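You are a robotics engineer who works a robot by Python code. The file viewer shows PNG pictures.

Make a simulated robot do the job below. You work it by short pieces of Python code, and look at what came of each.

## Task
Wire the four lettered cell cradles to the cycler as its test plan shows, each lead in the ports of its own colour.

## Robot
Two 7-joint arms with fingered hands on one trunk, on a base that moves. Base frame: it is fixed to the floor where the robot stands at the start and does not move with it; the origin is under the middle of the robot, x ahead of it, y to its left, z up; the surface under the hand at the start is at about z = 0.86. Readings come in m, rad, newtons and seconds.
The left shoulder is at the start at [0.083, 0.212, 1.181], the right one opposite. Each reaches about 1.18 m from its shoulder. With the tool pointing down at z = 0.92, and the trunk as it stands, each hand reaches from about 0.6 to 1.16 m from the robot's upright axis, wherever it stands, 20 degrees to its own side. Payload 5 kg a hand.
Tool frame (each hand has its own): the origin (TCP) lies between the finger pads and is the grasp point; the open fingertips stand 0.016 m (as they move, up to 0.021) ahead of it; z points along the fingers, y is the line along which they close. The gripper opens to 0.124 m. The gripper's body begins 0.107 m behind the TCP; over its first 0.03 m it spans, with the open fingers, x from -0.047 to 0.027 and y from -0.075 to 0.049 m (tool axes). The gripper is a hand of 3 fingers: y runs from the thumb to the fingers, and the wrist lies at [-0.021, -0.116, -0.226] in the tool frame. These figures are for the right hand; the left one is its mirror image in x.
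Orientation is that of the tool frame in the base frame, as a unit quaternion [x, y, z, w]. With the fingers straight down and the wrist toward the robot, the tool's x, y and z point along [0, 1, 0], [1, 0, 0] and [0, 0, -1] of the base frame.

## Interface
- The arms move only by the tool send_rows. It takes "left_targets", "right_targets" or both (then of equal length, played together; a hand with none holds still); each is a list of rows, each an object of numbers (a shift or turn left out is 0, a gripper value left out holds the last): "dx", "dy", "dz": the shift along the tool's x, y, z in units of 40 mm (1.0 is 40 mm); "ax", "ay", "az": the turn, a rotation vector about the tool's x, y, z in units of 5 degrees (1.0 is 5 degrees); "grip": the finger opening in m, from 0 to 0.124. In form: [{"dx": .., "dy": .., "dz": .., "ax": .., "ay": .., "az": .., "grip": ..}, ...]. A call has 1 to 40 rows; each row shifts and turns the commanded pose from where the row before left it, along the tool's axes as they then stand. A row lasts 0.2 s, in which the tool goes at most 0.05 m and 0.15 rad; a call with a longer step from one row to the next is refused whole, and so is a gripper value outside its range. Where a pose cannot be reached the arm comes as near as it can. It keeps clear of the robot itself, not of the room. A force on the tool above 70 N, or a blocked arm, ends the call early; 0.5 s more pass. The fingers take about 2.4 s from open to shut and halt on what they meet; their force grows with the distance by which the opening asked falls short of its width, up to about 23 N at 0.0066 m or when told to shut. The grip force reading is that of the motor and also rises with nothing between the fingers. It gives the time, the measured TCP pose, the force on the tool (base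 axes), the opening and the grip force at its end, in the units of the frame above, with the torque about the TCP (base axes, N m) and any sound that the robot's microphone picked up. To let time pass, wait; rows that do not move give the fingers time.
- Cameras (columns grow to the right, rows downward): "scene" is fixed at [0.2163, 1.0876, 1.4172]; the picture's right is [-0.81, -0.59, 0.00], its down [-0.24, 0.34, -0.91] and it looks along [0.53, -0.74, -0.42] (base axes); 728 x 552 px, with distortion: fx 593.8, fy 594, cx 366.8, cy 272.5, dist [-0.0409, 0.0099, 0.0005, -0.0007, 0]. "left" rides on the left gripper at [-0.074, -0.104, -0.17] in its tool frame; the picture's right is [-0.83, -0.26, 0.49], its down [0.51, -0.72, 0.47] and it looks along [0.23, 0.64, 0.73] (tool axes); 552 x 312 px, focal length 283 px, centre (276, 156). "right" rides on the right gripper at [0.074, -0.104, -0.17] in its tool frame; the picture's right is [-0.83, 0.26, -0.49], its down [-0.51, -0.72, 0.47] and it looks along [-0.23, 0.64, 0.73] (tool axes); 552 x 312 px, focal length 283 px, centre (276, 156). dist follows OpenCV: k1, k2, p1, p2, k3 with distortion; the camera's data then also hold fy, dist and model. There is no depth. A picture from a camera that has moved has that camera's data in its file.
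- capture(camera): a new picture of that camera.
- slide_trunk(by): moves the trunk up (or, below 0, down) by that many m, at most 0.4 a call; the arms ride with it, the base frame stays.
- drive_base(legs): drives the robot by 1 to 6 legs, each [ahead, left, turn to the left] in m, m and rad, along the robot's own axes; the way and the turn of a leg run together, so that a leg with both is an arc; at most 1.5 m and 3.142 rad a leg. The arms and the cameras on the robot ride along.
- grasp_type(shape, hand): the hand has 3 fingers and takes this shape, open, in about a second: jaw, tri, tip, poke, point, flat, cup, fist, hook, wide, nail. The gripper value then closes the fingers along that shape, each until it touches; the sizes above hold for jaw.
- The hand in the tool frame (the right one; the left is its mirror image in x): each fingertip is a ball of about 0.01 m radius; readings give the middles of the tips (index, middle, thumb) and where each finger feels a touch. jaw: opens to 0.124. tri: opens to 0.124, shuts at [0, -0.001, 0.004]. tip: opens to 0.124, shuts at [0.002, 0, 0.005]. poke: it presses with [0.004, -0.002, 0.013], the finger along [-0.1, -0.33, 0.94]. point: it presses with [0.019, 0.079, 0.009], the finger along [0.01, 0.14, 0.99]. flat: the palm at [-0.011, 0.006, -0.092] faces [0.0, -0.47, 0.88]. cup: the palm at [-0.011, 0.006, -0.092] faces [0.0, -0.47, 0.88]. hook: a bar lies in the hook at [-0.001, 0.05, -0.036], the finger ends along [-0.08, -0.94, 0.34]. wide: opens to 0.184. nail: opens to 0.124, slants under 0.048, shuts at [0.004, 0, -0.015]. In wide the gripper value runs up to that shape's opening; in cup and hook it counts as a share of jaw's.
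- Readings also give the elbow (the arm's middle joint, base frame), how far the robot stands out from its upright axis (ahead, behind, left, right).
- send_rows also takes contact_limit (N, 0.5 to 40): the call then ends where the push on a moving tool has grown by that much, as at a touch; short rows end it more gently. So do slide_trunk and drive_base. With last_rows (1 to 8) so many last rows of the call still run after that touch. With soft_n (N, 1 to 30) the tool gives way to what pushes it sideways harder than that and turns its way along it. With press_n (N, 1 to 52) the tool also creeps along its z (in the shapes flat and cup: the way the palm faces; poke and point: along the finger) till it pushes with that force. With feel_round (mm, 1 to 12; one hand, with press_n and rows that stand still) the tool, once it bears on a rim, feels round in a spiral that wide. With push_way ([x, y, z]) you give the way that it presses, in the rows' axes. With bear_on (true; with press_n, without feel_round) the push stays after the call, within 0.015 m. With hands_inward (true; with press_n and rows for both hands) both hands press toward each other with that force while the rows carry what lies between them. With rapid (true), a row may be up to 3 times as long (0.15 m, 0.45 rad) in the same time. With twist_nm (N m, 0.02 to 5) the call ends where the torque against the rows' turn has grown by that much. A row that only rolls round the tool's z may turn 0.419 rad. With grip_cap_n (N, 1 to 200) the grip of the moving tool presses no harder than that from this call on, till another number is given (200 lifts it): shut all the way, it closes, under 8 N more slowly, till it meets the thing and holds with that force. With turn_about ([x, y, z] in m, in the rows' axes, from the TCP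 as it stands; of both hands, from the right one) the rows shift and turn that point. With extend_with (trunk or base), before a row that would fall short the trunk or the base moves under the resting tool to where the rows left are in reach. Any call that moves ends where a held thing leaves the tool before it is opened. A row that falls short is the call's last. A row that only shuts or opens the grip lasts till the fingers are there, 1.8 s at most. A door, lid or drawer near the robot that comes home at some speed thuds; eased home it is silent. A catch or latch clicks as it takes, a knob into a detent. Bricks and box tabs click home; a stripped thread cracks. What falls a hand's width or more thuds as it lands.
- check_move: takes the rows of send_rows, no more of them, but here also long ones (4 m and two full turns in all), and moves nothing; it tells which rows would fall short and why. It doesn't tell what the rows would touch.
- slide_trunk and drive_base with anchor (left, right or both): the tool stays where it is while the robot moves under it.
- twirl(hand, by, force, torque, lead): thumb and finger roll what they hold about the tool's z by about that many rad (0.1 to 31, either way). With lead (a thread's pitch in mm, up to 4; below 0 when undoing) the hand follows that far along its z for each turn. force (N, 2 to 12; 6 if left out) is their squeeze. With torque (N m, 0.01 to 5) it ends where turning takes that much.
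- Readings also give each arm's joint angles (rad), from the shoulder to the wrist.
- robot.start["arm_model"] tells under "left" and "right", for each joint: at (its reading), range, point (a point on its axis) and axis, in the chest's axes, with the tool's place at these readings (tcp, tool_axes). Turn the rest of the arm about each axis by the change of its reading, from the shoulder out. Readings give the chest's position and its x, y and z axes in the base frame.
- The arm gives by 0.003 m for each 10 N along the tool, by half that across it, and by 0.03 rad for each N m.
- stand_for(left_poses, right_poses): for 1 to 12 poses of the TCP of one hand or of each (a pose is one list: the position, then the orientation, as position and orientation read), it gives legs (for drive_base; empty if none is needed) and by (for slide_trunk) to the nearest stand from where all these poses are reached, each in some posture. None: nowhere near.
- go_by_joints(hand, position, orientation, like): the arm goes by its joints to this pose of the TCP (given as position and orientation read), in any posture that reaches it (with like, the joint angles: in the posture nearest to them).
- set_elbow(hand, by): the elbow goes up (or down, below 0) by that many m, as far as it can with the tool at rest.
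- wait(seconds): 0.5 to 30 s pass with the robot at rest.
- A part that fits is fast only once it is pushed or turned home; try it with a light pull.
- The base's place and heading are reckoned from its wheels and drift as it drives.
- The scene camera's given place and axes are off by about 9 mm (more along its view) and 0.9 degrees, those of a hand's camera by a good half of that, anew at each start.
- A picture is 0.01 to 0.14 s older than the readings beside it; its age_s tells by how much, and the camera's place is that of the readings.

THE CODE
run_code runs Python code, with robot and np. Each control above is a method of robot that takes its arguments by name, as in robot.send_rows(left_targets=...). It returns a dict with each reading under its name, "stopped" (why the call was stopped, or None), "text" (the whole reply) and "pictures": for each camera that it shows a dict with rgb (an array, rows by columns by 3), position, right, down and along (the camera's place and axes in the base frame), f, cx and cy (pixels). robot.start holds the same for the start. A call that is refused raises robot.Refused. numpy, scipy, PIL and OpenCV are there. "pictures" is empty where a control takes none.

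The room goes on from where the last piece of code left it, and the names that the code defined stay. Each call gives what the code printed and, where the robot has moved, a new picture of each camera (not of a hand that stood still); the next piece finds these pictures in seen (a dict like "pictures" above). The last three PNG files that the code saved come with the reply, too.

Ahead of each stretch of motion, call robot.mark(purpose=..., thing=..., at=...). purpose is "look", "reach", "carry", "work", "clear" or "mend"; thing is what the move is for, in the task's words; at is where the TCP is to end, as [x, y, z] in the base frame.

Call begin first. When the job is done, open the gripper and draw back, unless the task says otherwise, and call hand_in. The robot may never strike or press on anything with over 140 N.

Request:
begin()

```text
The code runs in /workdir/runs/start0.
t: 0.0
left_position: [0.483, 0.6626, 1.2743]
left_orientation: [0.707, 0.707, 0.0, 0.0]
left_force: [0.3, -0.1, 0.5]
left_moment: [0.0, -0.02, 0.01]
left_grip_width: 0.1237
left_grasp_force: 0.1
left_shape: jaw
left_fingertips: [[-0.0088, 0.071, 0.0041], [0.0158, 0.0708, 0.0048], [-0.0004, -0.0717, 0.0019]]
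left_joint angles: [0.476, 1.436, 0.986, 1.777, 1.524, -1.852, 0.098]
left_elbow: [0.1021, 0.6912, 1.1455]
right_position: [0.7001, 0.0882, 1.2162]
right_orientation: [0.708, 0.706, 0.0, -0.001]
right_force: [0.9, -0.6, -0.4]
right_moment: [0.01, 0.02, 0.02]
right_grip_width: 0.1237
right_grasp_force: 0.0
right_shape: jaw
right_fingertips: [[0.0089, 0.0701, 0.0045], [-0.0162, 0.072, 0.0054], [-0.0004, -0.072, 0.0024]]
right_joint angles: [2.124, 0.26, -1.0, 1.792, 0.995, -2.011, 1.22]
right_elbow: [0.5529, -0.306, 1.2017]
trunk travel left (down, up): [-0.375, 0.188]
robot x, y, heading: [-0.0023, -0.0009, -0.005]
stands out: [0.797, 0.278, 0.783, 0.388]
chest position: [0.0651, -0.0012, 1.1909]
chest axes: [[0.8552, 0.0, -0.5184], [0.0, 1.0, 0.0], [0.5184, 0.0, 0.8552]]
at 0 s; pictures: scene, right, left
```

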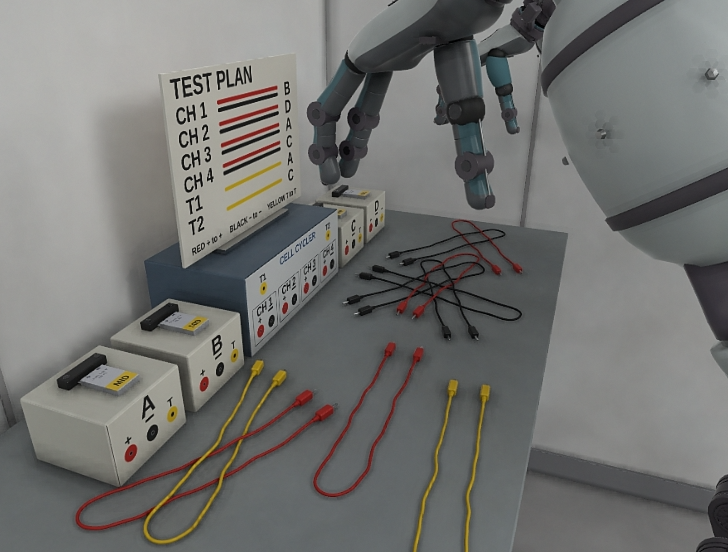

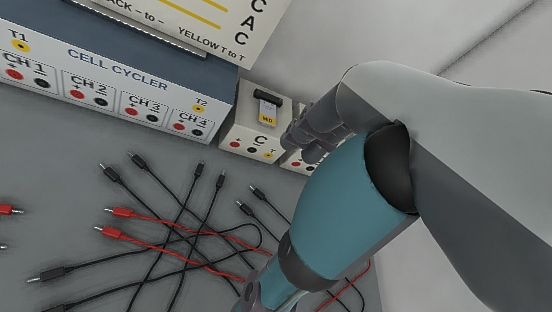

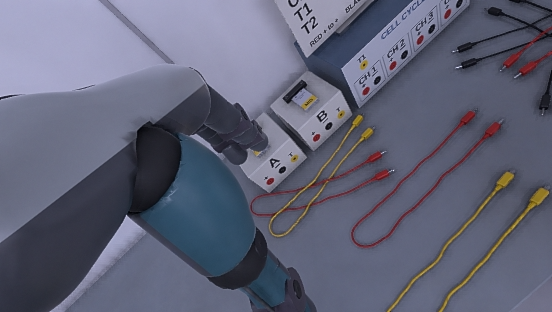

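```python
import numpy as np, cv2, json, os
from PIL import Image
print(robot.start.keys())
for k,v in robot.start.items():
    if k not in ('pictures','text'): print(k, v)
P0=robot.start['pictures']
for c,p in P0.items():
    print(c,{k:v for k,v in p.items() if k!='rgb'})
def up(p,name,box=None,s=3):
    im=p['rgb'] if isinstance(p,dict) else p
    if box: 
        im=im[box[1]:box[3],box[0]:box[2]]
    im=cv2.resize(np.ascontiguousarray(im),None,fx=s,fy=s,interpolation=cv2.INTER_CUBIC)
    Image.fromarray(im).save(name)
up(P0['scene'],'s.png',None,2.5)
up(P0['right'],'r.png',None,3)
up(P0['left'],'l.png',None,3)
print(os.getcwd(), os.listdir('.'))
```

```text
dict_keys(['stopped', 'text', 't', 'left_position', 'left_orientation', 'left_force', 'left_moment', 'left_grip_width', 'left_grasp_force', 'left_shape', 'left_fingertips', 'left_joint angles', 'left_elbow', 'right_position', 'right_orientation', 'right_force', 'right_moment', 'right_grip_width', 'right_grasp_force', 'right_shape', 'right_fingertips', 'right_joint angles', 'right_elbow', 'trunk travel left (down, up)', 'robot x, y, heading', 'stands out', 'chest position', 'chest axes', 'pictures', 'arm_model'])
stopped None
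t 0.0
left_position [0.483, 0.6626, 1.2743]
left_orientation [0.707, 0.707, 0.0, 0.0]
left_force [0.3, -0.1, 0.5]
left_moment [0.0, -0.02, 0.01]
left_grip_width 0.1237
left_grasp_force 0.1
left_shape jaw
left_fingertips [[-0.0088, 0.071, 0.0041], [0.0158, 0.0708, 0.0048], [-0.0004, -0.0717, 0.0019]]
left_joint angles [0.476, 1.436, 0.986, 1.777, 1.524, -1.852, 0.098]
left_elbow [0.1021, 0.6912, 1.1455]
right_position [0.7001, 0.0882, 1.2162]
right_orientation [0.708, 0.706, 0.0, -0.001]
right_force [0.9, -0.6, -0.4]
right_moment [0.01, 0.02, 0.02]
right_grip_width 0.1237
right_grasp_force 0.0
right_shape jaw
right_fingertips [[0.0089, 0.0701, 0.0045], [-0.0162, 0.072, 0.0054], [-0.0004, -0.072, 0.0024]]
right_joint angles [2.124, 0.26, -1.0, 1.792, 0.995, -2.011, 1.22]
right_elbow [0.5529, -0.306, 1.2017]
trunk travel left (down, up) [-0.375, 0.188]
robot x, y, heading [-0.0023, -0.0009, -0.005]
stands out [0.797, 0.278, 0.783, 0.388]
chest position [0.0651, -0.0012, 1.1909]
chest axes [[0.8552, 0.0, -0.5184], [0.0, 1.0, 0.0], [0.5184, 0.0, 0.8552]]
arm_model {'left': {'at': [0.4763, 1.43693, 0.98646, 1.77675, 1.52437, -1.85267, 0.09756], 'range': [[-1.15192, 2.96706], [-0.40143, 2.56563], [-2.56563, 2.56563], [0.03491, 2.51327], [-2.86234, 2.86234], [-2.00713, 2.00713], [-3.00197, 3.00197]], 'point': [[0.02, 0.1279, 0.0], [0.02, 0.2117, 0.0], [0.0288, 0.354, -0.017], [0.0533, 0.6898, -0.0213], [0.0698, 0.7123, 0.1218], [0.0988, 0.6841, 0.4194], [0.1499, 0.6841, 0.399]], 'axis': [[0.0, -1.0, 0.0], [0.8887, 0.0, 0.4584], [-0.0612, -0.9911, 0.1186], [0.9919, -0.0736, -0.1035], [-0.0964, 0.0938, -0.9909], [-0.0366, -0.9952, -0.0906], [-0.9286, 0.0004, 0.371]], 'slides': [False, False, False, False, False, False, False], 'tcp': [0.3147, 0.6627, 0.2866], 'tool_axes': [[0.0005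, 1.0, 0.0002], [0.8552, -0.0005, 0.5183], [0.5183, -0.0001, -0.8552]]}, 'right': {'at': [2.12459, 0.26058, -0.99972, 1.7928, 0.99484, -2.0101, 1.21929], 'range': [[-1.15192, 2.96706], [-0.40143, 2.56563], [-2.56563, 2.56563], [0.03491, 2.51327], [-2.86234, 2.86234], [-2.00713, 2.00713], [-3.00197, 3.00197]], 'point': [[0.02, -0.128, 0.0], [0.02, -0.2117, 0.0], [0.1379, -0.2487, 0.0729], [0.4096, -0.3058, 0.2637], [0.3982, -0.1883, 0.3493], [0.3146, 0.0669, 0.4837], [0.3657, 0.0668, 0.4633]], 'axis': [[0.0, -1.0, 0.0], [0.5259, 0.0, -0.8506], [0.8219, -0.2576, 0.5081], [-0.5608, -0.5223, 0.6424], [-0.2784, 0.8497, 0.4478], [0.3484, -0.3451, 0.8715], [0.9285, -0.0005, -0.3714]], 'slides': [False, False, False, False, False, False, False], 'tcp': [0.5305, 0.0881, 0.3508], 'tool_axes': [[0.0008, 1.0, 0.0006], [0.8554, -0.001, 0.518], [0.518, 0.0001, -0.8554]]}}
scene {'position': array([0.2163, 1.0876, 1.4172]), 'right': array([-0.8092, -0.5875,  0.    ]), 'down': array([-0.2447,  0.3371, -0.9091]), 'along': array([ 0.5341, -0.7357, -0.4165]), 'f': 593.8, 'cx': 366.8, 'cy': 272.5, 'fy': 594.0, 'dist': array([-0.0409,  0.0099,  0.0005, -0.0007,  0.    ]), 'model': 'radial', 'age_s': 0.062}
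right {'position': array([0.597 , 0.162 , 1.3866]), 'right': array([ 0.2609, -0.8307,  0.4918]), 'down': array([-0.7211, -0.5064, -0.473 ]), 'along': array([ 0.6419, -0.2312, -0.7311]), 'f': 282.8, 'cx': 276.0, 'cy': 156.0, 'age_s': 0.027}
left {'position': array([0.3799, 0.5901, 1.4435]), 'right': array([-0.2626, -0.8293, -0.4933]), 'down': array([-0.7207,  0.5085, -0.4711]), 'along': array([ 0.6416,  0.2318, -0.7313]), 'f': 282.8, 'cx': 276.0, 'cy': 156.0, 'age_s': 0.041}
/workdir/runs/start0 ['now.json', '.link', 'r.png', '.new', '.mark', 's.png', '.shown', 'l.png', 'printed.txt', 'pics']
at 0 s; pictures: s.png, r.png, l.png
```

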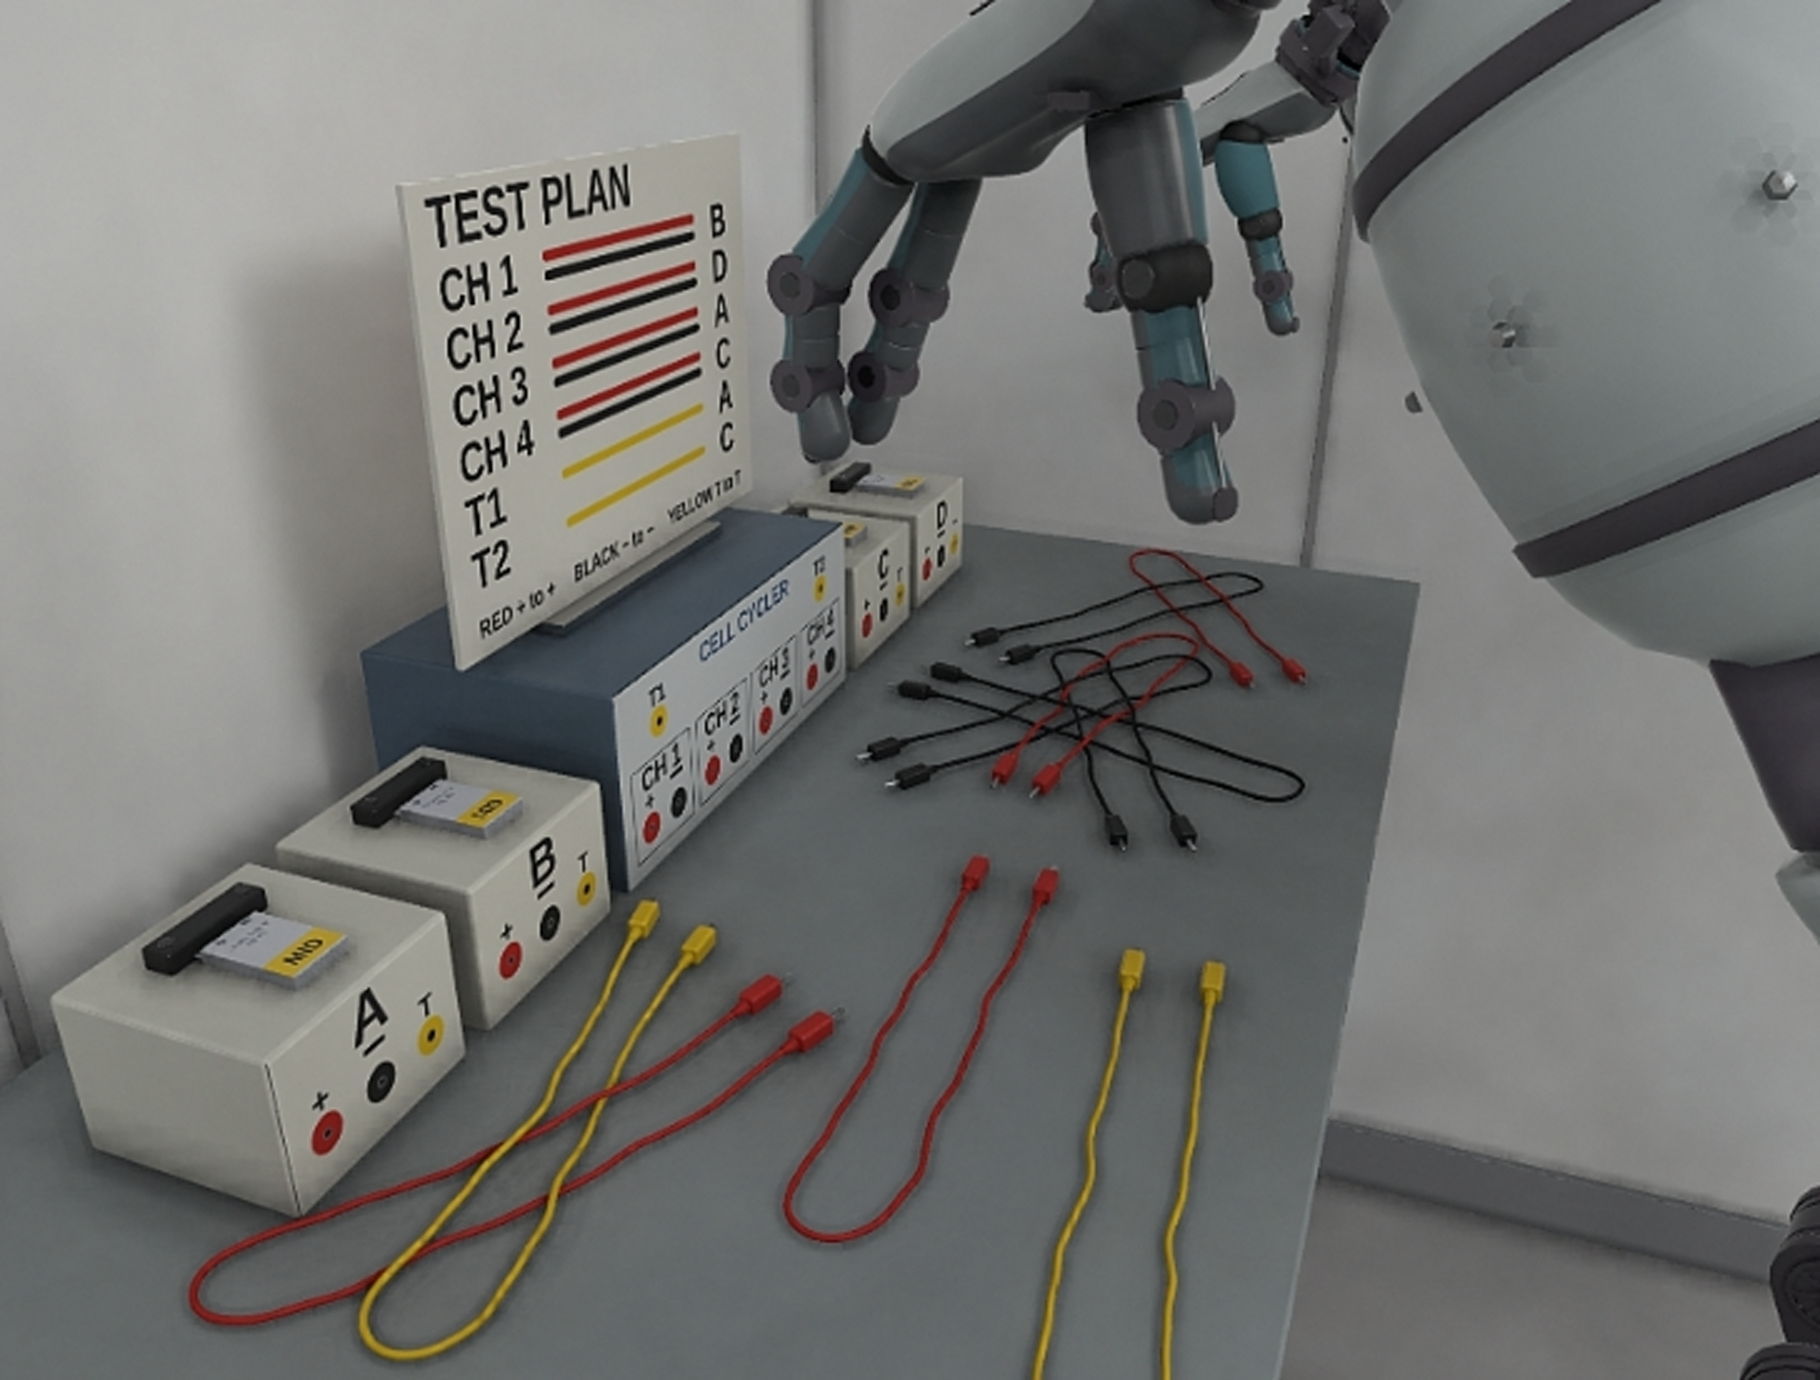

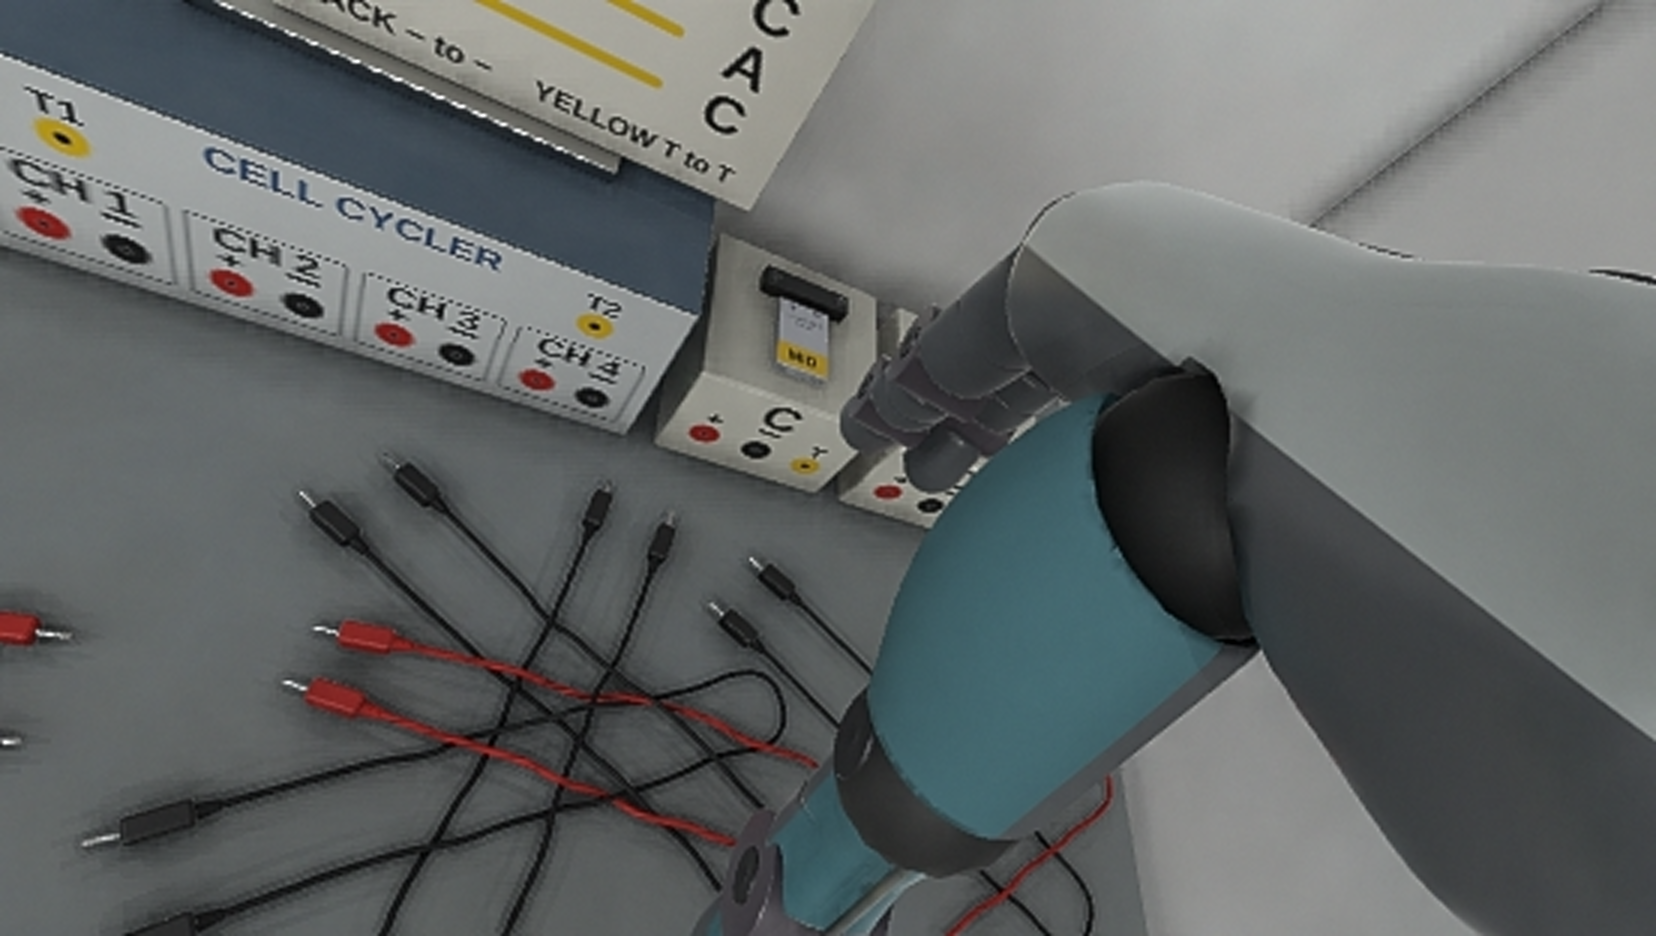

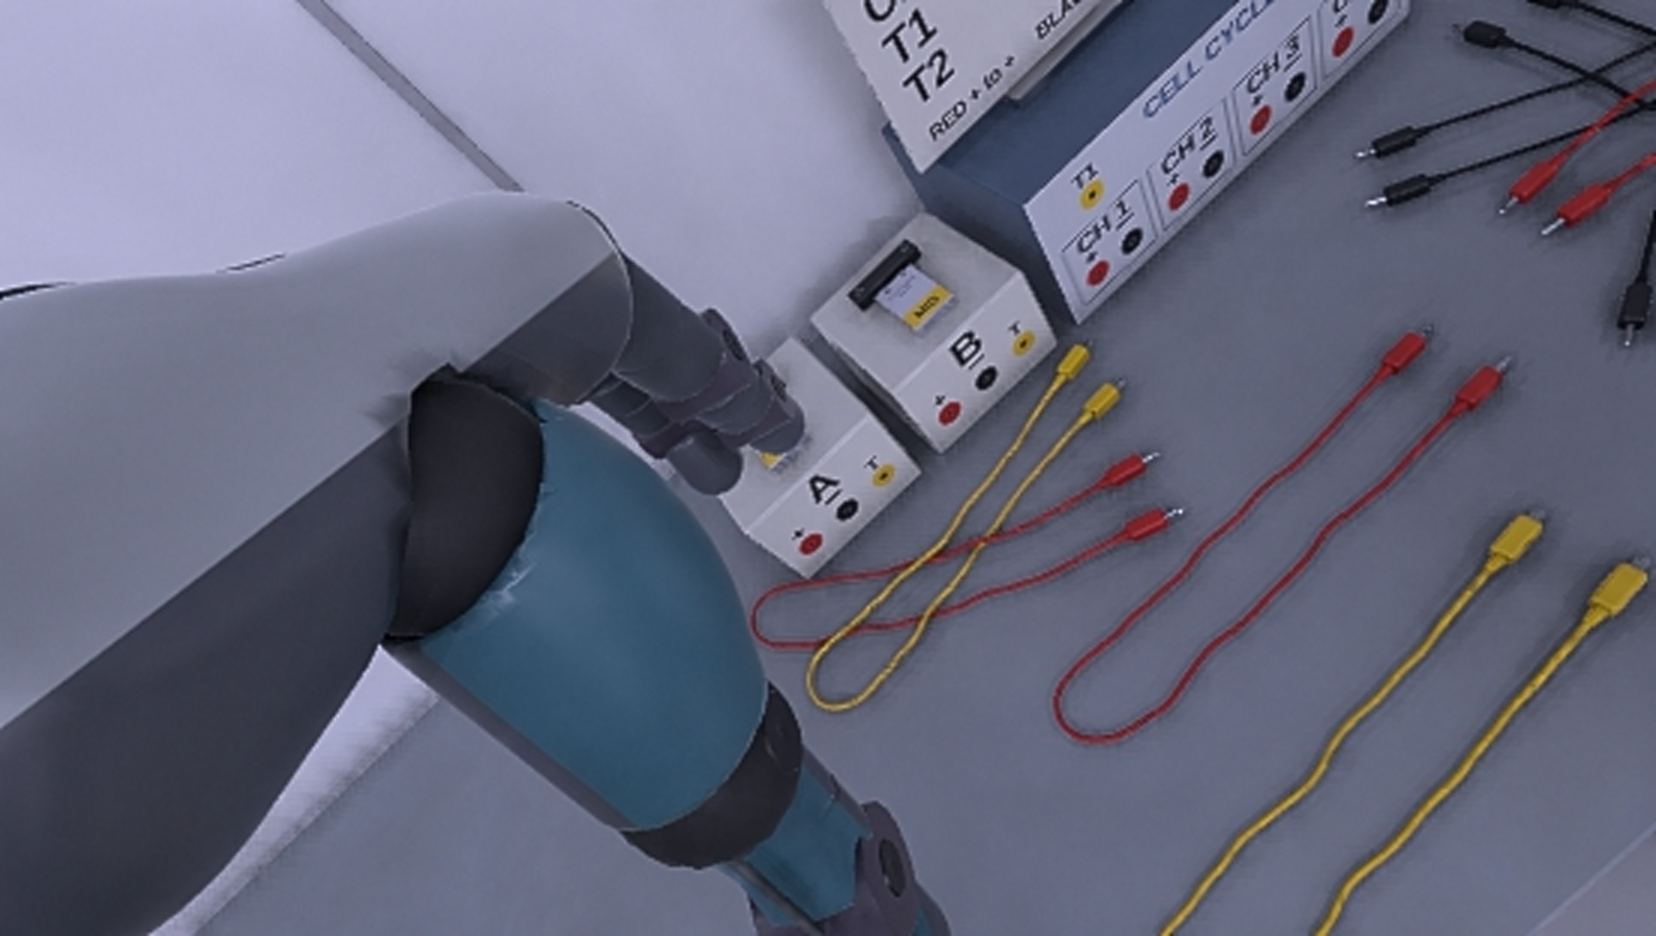

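```python
from scipy.spatial.transform import Rotation as Rot
from scipy.optimize import least_squares
np.set_printoptions(precision=4,suppress=True,linewidth=160)
def camR(p): return np.array([p['right'],p['down'],p['along']]).T
def proj(p,X):
    X=np.atleast_2d(X); c=(X-p['position'])@camR(p)
    x=c[:,0]/c[:,2]; y=c[:,1]/c[:,2]
    if p.get('dist') is not None:
        k1,k2,p1,p2,k3=p['dist']; r2=x*x+y*y; g=1+k1*r2+k2*r2**2+k3*r2**3
        x,y=x*g+2*p1*x*y+p2*(r2+2*x*x), y*g+p1*(r2+2*y*y)+2*p2*x*y
    return np.stack([p['f']*x+p['cx'],p.get('fy',p['f'])*y+p['cy']],1)
def ray(p,uv):
    xd=(uv[0]-p['cx'])/p['f']; yd=(uv[1]-p['cy'])/p.get('fy',p['f']); x,y=xd,yd
    if p.get('dist') is not None:
        k1,k2,p1,p2,k3=p['dist']
        for _ in range(10):
            r2=x*x+y*y; g=1+k1*r2+k2*r2**2+k3*r2**3
            x,y=(xd-2*p1*x*y-p2*(r2+2*x*x))/g,(yd-p1*(r2+2*y*y)-2*p2*x*y)/g
    d=camR(p)@np.array([x,y,1.]); return d/np.linalg.norm(d)
def onz(p,uv,z):
    d=ray(p,uv); return p['position']+d*(z-p['position'][2])/d[2]
def tri(obs):
    A=np.zeros((3,3));b=np.zeros(3)
    for p,uv in obs:
        d=ray(p,uv);M=np.eye(3)-np.outer(d,d);A+=M;b+=M@p['position']
    X=np.linalg.solve(A,b)
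    return X,[np.round(proj(p,X)[0]-uv,1) for p,uv in obs]
def zoom(p,name,box,s=6,pts=None,grid=10,gain=1.0):
    im=(p['rgb'] if isinstance(p,dict) else p)
    x0,y0,x1,y1=[int(v) for v in box]
    x0=max(x0,0);y0=max(y0,0);x1=min(x1,im.shape[1]);y1=min(y1,im.shape[0])
    c=np.clip(im[y0:y1,x0:x1].astype(float)*gain,0,255).astype(np.uint8)
    c=cv2.resize(np.ascontiguousarray(c),None,fx=s,fy=s,interpolation=cv2.INTER_CUBIC)
    f=lambda u,v:(int(round((u-x0+.5)*s-.5)),int(round((v-y0+.5)*s-.5)))
    if grid:
        for u in range((x0//grid+1)*grid,x1,grid):
            a=f(u,y0)[0]; cv2.line(c,(a,0),(a,8),(255,255,0),1)
            if u%(2*grid)==0: cv2.putText(c,str(u),(a-12,20),0,0.4,(255,255,0),1)
        for v in range((y0//grid+1)*grid,y1,grid):
            a=f(x0,v)[1]; cv2.line(c,(0,a),(8,a),(255,255,0),1)
            if v%(2*grid)==0: cv2.putText(c,str(v),(10,a+4),0,0.4,(255,255,0),1)
    if pts is not None:
        for q in pts:
            cv2.drawMarker(c,f(q[0],q[1]),(0,255,0),cv2.MARKER_CROSS,9,1)
    if name: Image.fromarray(c).save(name)
    return c
S0,R0,L0=P0['scene'],P0['right'],P0['left']
zoom(S0,'a.png',(320,200,560,360),7,gain=1.5)
zoom(S0,'b.png',(230,180,400,360),7,gain=1.3)
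zoom(S0,'c.png',(100,330,360,500),6,gain=1.3)
# rough triangulation
T1=tri([(S0,(659/2.5-.3,720/2.5-.3)),(R0,(62/3-.33,137/3-.33)),(L0,(1091/3-.33,194/3-.33))]);print(T1)
print(tri([(S0,(652/2.5-.3,827/2.5-.3)),(R0,(44/3-.33,222/3-.33)),(L0,(1097/3-.33,272/3-.33))]))
print(tri([(S0,(812/2.5-.3,676/2.5-.3)),(R0,(537/3-.33,379/3-.33)),(L0,(1342/3-.33,41/3-.33))]))
print(tri([(S0,(326/2.5-.3,1132/2.5-.3)),(L0,(810/3-.33,543/3-.33))]))
print(tri([(S0,(927/2.5-.3,569/2.5-.3)),(R0,(887/3-.33,491/3-.33))]))
```

```text
(array([0.886 , 0.4647, 0.9753]), [array([-0.9,  1.4]), array([-1.4, -2.9]), array([ 2.2, -0.5])])
(array([0.8821, 0.4827, 0.9023]), [array([-0.8,  1.2]), array([-1.1, -2.5]), array([ 2.1, -0.3])])
(array([0.9552, 0.226 , 0.9032]), [array([-1.5,  0.5]), array([-0.9, -0.9]), array([ 2.6, -0.9])])
(array([0.7908, 0.7972, 0.9086]), [array([0.1, 0.1]), array([-0. , -0.1])])
(array([ 1.0279, -0.0423,  0.9055]), [array([-0.9, -0.7]), array([-0.3,  1.1])])
at 0 s; pictures: a.png, b.png, c.png
```

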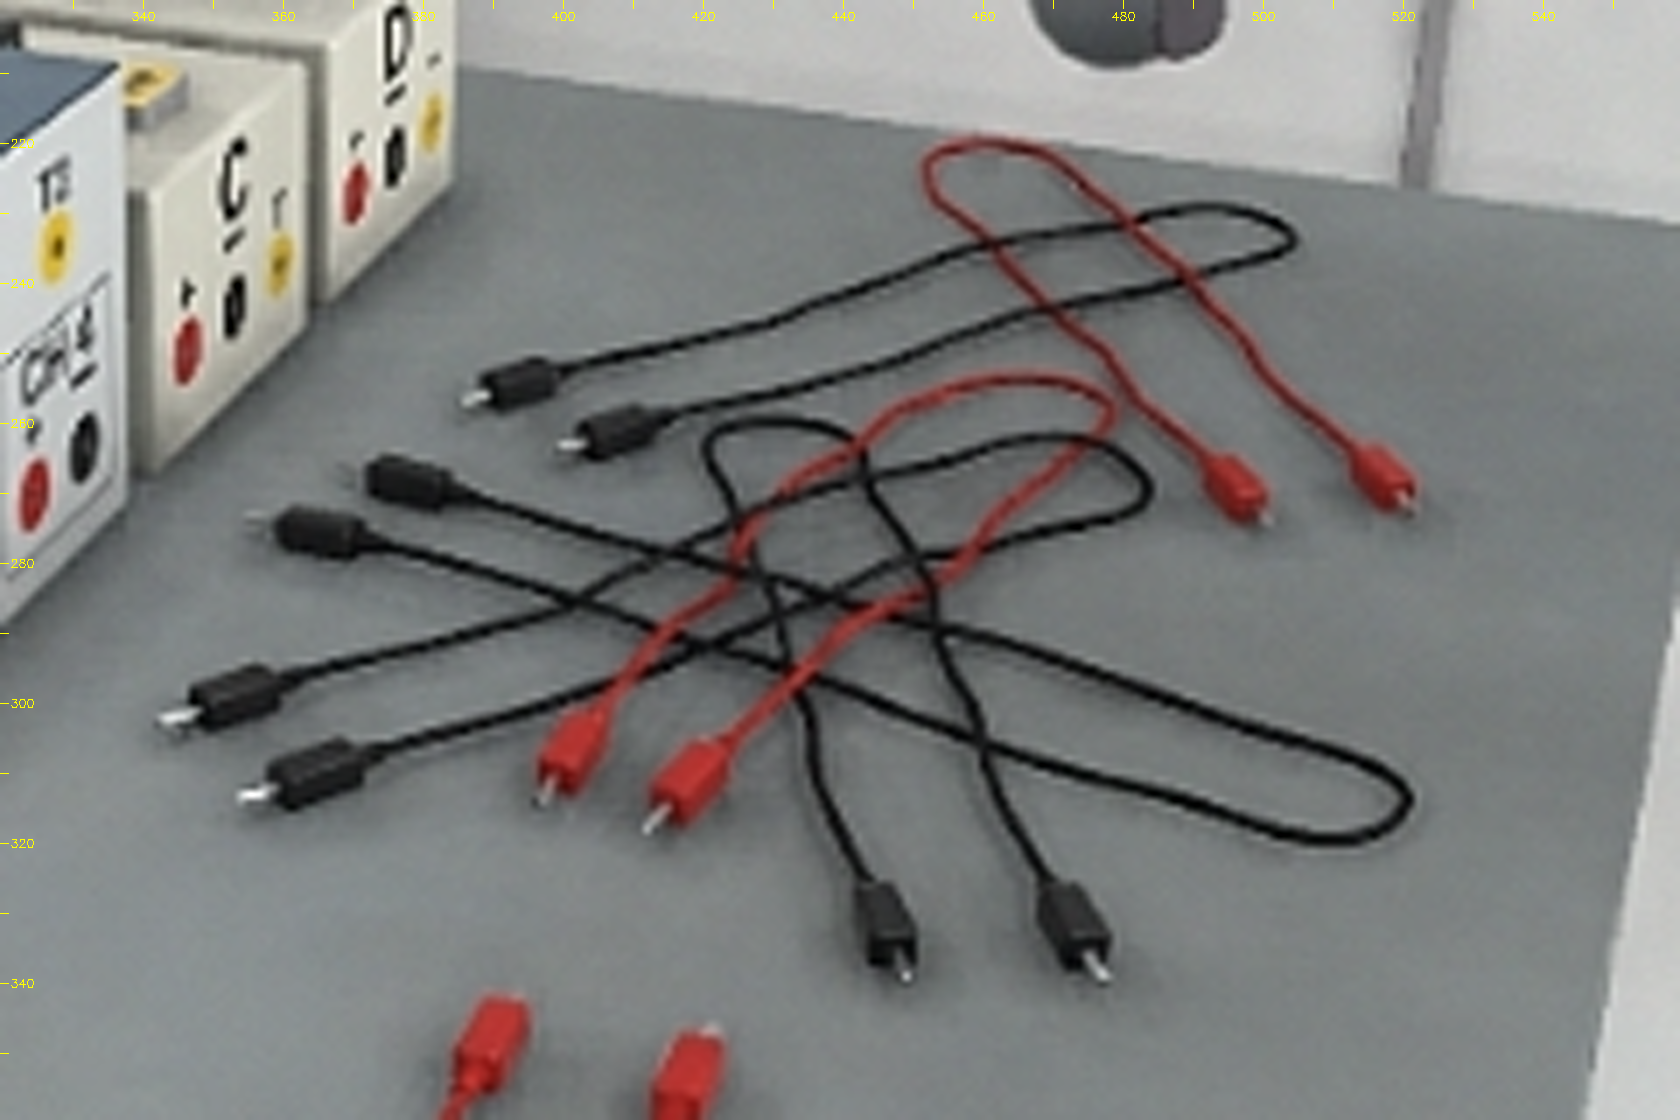

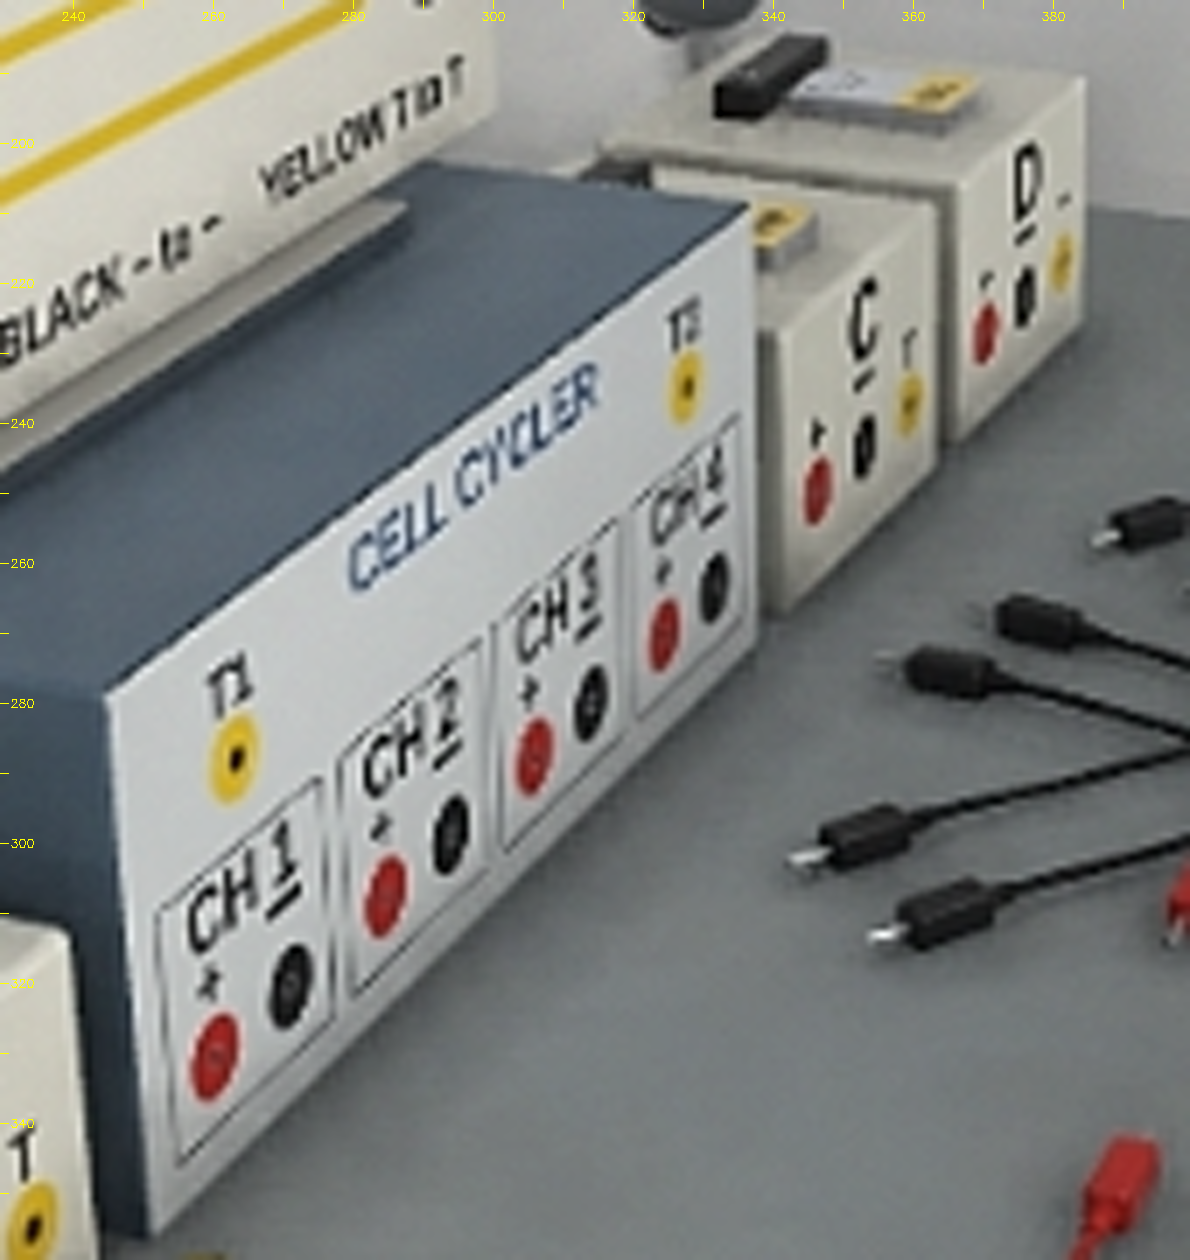

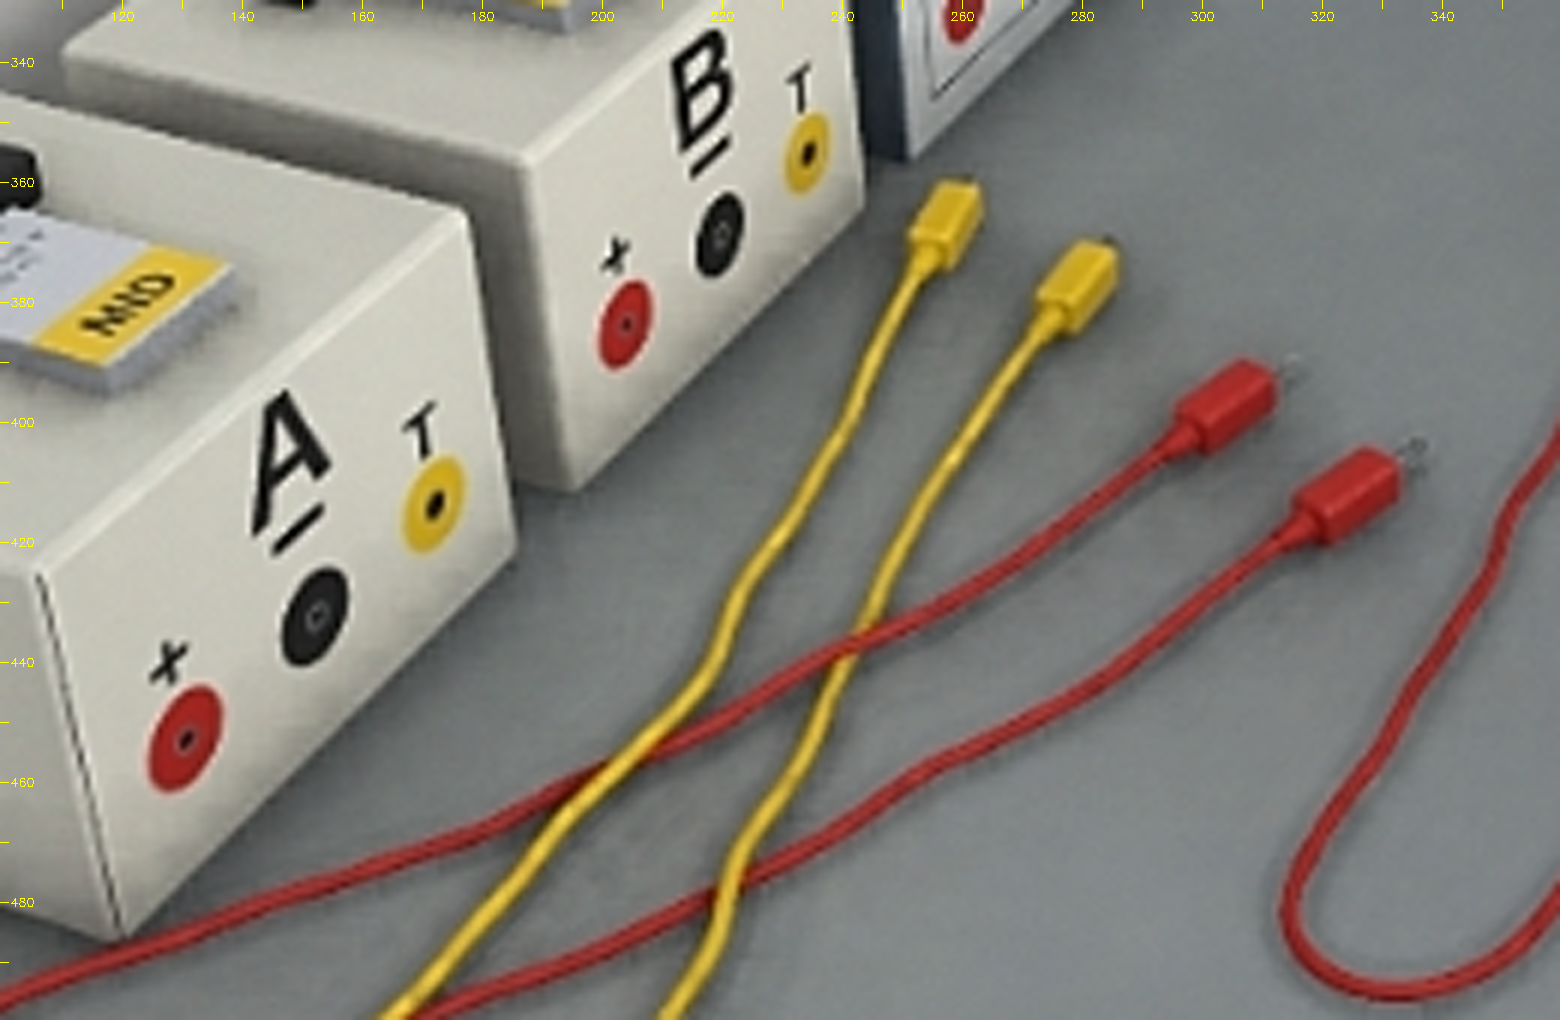

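```python
def blob(p,uv,col,r=10,show=False):
    im=p['rgb'].astype(float); u,v=int(round(uv[0])),int(round(uv[1]))
    x0,y0=max(u-r,0),max(v-r,0)
    c=im[y0:v+r+1,x0:u+r+1]; s=8
    c=cv2.resize(c.astype(np.float32),None,fx=s,fy=s,interpolation=cv2.INTER_CUBIC)
    if col=='r': m=-c[...,1]
    elif col=='y': m=-c[...,2]
    else: m=-c.mean(2)
    cu,cv_=int((uv[0]-x0+.5)*s),int((uv[1]-y0+.5)*s)
    bg=np.percentile(m,25); fg=np.percentile(m[max(cv_-2*s,0):cv_+2*s,max(cu-2*s,0):cu+2*s],60)
    b=(m>(bg+fg)/2).astype(np.uint8)
    b=cv2.morphologyEx(b,cv2.MORPH_OPEN,cv2.getStructuringElement(cv2.MORPH_ELLIPSE,(s+3,s+3)))
    cs,_=cv2.findContours(b,cv2.RETR_EXTERNAL,cv2.CHAIN_APPROX_NONE)
    cs=[k for k in cs if len(k)>5]
    k=max(cs,key=lambda k:cv2.pointPolygonTest(k,(cu,cv_),True))
    (a,b_),(w,h),an=cv2.fitEllipse(k)
    return np.array([(a+.5)/s-.5+x0,(b_+.5)/s-.5+y0]),(w/s,h/s)
colof=lambda n:{'+':'r','-':'k'}.get(n[-1],'y')
gS={'A+':(326,1132),'A-':(381,1082),'AT':(430,1035),'B+':(511,959),'B-':(549,922),'BT':(587,888),'T1':(659,720),'T2':(820,587),'1+':(652,827),'1-':(679,801),'2+':(713,770),'2-':(736,747),'3+':(766,719),'3-':(786,700),'4+':(812,676),'4-':(830,660),'C+':(866,624),'C-':(883,608),'CT':(899,593),'D+':(927,569),'D-':(941,555),'DT':(954,544)}
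gR={'T1':(62,137),'T2':(595,326),'1+':(44,222),'1-':(126,248),'2+':(231,283),'2-':(303,306),'3+':(393,335),'3-':(456,354),'4+':(537,379),'4-':(591,397),'C+':(704,433),'C-':(756,449),'CT':(805,465),'D+':(887,491)}
gL={'A+':(810,543),'A-':(847,509),'AT':(883,475),'B+':(949,412),'B-':(986,377),'BT':(1023,343),'T1':(1091,194),'1+':(1097,272),'1-':(1131,240),'2+':(1178,197),'2-':(1212,164),'3+':(1260,120),'3-':(1294,87),'4+':(1342,41)}
OB={}
for nm,p,g,s in (('S',S0,gS,2.5),('R',R0,gR,3),('L',L0,gL,3)):
    OB[nm]={}
    for k,q in g.items():
        uv=(np.array(q)+.5)/s-.5
        c,sz=blob(p,uv,colof(k),r=12 if nm!='L' else 8)
        OB[nm][k]=c; print(nm,k,c.round(2),(c-uv).round(1),np.round(sz,1))
def topview(p,z=0.865,x=(0.4,1.15),y=(-0.45,1.15),res=0.001):
    xs=np.arange(x[1],x[0],-res); ys=np.arange(y[1],y[0],-res)
    Y,X=np.meshgrid(ys,xs); W=np.stack([X.ravel(),Y.ravel(),np.full(X.size,z)],1)
    uv=proj(p,W); dep=(W-p['position'])@p['along']; uv[dep<0.02]=-100
    uv=uv.reshape(X.shape+(2,)).astype(np.float32)
    o=cv2.remap(p['rgb'],uv[...,0],uv[...,1],cv2.INTER_CUBIC)
    st=0.1 if res>=0.0006 else 0.02
    for a in np.arange(np.ceil(x[0]/st)*st,x[1],st):
        r=int((x[1]-a)/res); cv2.line(o,(0,r),(12,r),(0,255,255),1); cv2.putText(o,'%.2f'%a,(14,r+4),0,0.45,(0,255,255),1)
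        for b in np.arange(np.ceil(y[0]/st)*st,y[1],st):
            cv2.circle(o,(int((y[1]-b)/res),r),1,(0,255,255),-1)
    for b in np.arange(np.ceil(y[0]/st)*st,y[1],st):
        c=int((y[1]-b)/res); cv2.putText(o,'%.2f'%b,(c-15,14),0,0.45,(0,255,255),1)
    return o
Image.fromarray(topview(S0)).save('a.png');Image.fromarray(topview(R0)).save('b.png');Image.fromarray(topview(L0)).save('c.png')
```

```text
S A+ [130.43 452.73] [0.3 0.2] [10.4 18.9]
S A- [152.   432.39] [-0.1 -0.1] [ 9.6 17.8]
S AT [171.87 413.77] [0.2 0.1] [ 8.6 16.1]
S B+ [203.77 383.7 ] [-0.3  0.4] [ 7.9 15.2]
S B- [219.51 368.88] [0.2 0.4] [ 7.2 14.7]
S BT [234.1  355.26] [-0.4  0.4] [ 6.6 13.7]
S T1 [262.94 287.95] [-0.4  0.3] [ 5.8 12.5]
S T2 [327.42 234.82] [-0.3  0.3] [ 3.9 10.5]
S 1+ [260.26 330.59] [-0.2  0.1] [ 6.  12.7]
S 1- [271.07 320.47] [-0.2  0.4] [ 5.6 12.5]
S 2+ [284.65 307.67] [-0.3 -0. ] [ 5.2 11.8]
S 2- [293.95 298.89] [-0.2  0.4] [ 4.8 11.5]
S 3+ [305.89 287.68] [-0.2  0.4] [ 4.7 11.2]
S 3- [313.94 280.17] [-0.2  0.5] [ 4.3 10.9]
S 4+ [324.46 270.29] [-0.   0.2] [ 3.9 10.3]
S 4- [331.57 263.64] [-0.1 -0.1] [ 3.9 10.1]
S C+ [346.33 249.77] [0.2 0.5] [3.6 9.5]
S C- [353.05 243.46] [0.2 0.6] [3.  9.4]
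S CT [359.52 237.36] [0.2 0.5] [3.3 9.3]
S D+ [370.31 227.3 ] [-0.2  0. ] [3.1 8.8]
S D- [375.92 222.04] [-0.2  0.3] [2.8 8.9]
S DT [381.16 217.3 ] [-0.1  0. ] [3.  8.6]
R T1 [20.28 45.44] [-0.1  0.1] [ 8.2 19.5]
R T2 [197.83 108.23] [-0.2 -0.1] [ 7.1 11.9]
R 1+ [14.12 73.98] [-0.2  0.3] [ 7.2 18.9]
R 1- [41.64 82.72] [-0.   0.4] [ 7.1 17.5]
R 2+ [76.73 93.93] [ 0.1 -0.1] [ 7.  15.3]
R 2- [100.5  101.46] [-0.2 -0.2] [ 6.8 14.5]
R 3+ [130.91 111.19] [ 0.2 -0.1] [ 6.5 13.2]
R 3- [151.74 117.81] [0.1 0.1] [ 6.4 12.5]
R 4+ [178.4  126.28] [-0.3  0.3] [ 6.1 11.7]
R 4- [196.8  132.17] [0.1 0.2] [ 6.1 11.1]
R C+ [234.23 144.09] [-0.1  0.1] [ 5.4 10. ]
R C- [251.46 149.56] [-0.2  0.2] [5.5 9.5]
R CT [267.82 154.96] [-0.2  0.3] [5.1 9.6]
R D+ [295.48 163.6 ] [0.1 0.3] [4.2 9. ]
L A+ [269.88 180.91] [0.2 0.2] [5.2 8.5]
L A- [281.96 169.51] [-0.   0.2] [5.2 8.4]
L AT [294.16 158.14] [0.2 0.1] [5.3 8.3]
L B+ [316.13 137.29] [0.1 0.3] [5.3 8.7]
L B- [328.38 125.74] [0.  0.4] [5.2 8.9]
L BT [340.82 114.06] [0.2 0.1] [5.2 8.9]
L T1 [363.47  64.47] [0.1 0.1] [ 5.7 10.1]
L 1+ [365.58  90.67] [0.2 0.3] [5.  9.4]
L 1- [376.87  79.87] [0.2 0.2] [5.  9.7]
L 2+ [392.52  65.15] [ 0.2 -0.2] [4.9 9.8]
L 2- [404.01  54.37] [0.3 0. ] [ 4.9 10.1]
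L 3+ [419.74  39.55] [ 0.1 -0.1] [ 4.8 10.3]
L 3- [431.27  28.56] [ 0.3 -0.1] [ 4.7 10.6]
L 4+ [447.22  13.53] [0.2 0.2] [ 4.7 10.8]
at 0 s; pictures: a.png, b.png, c.png
```

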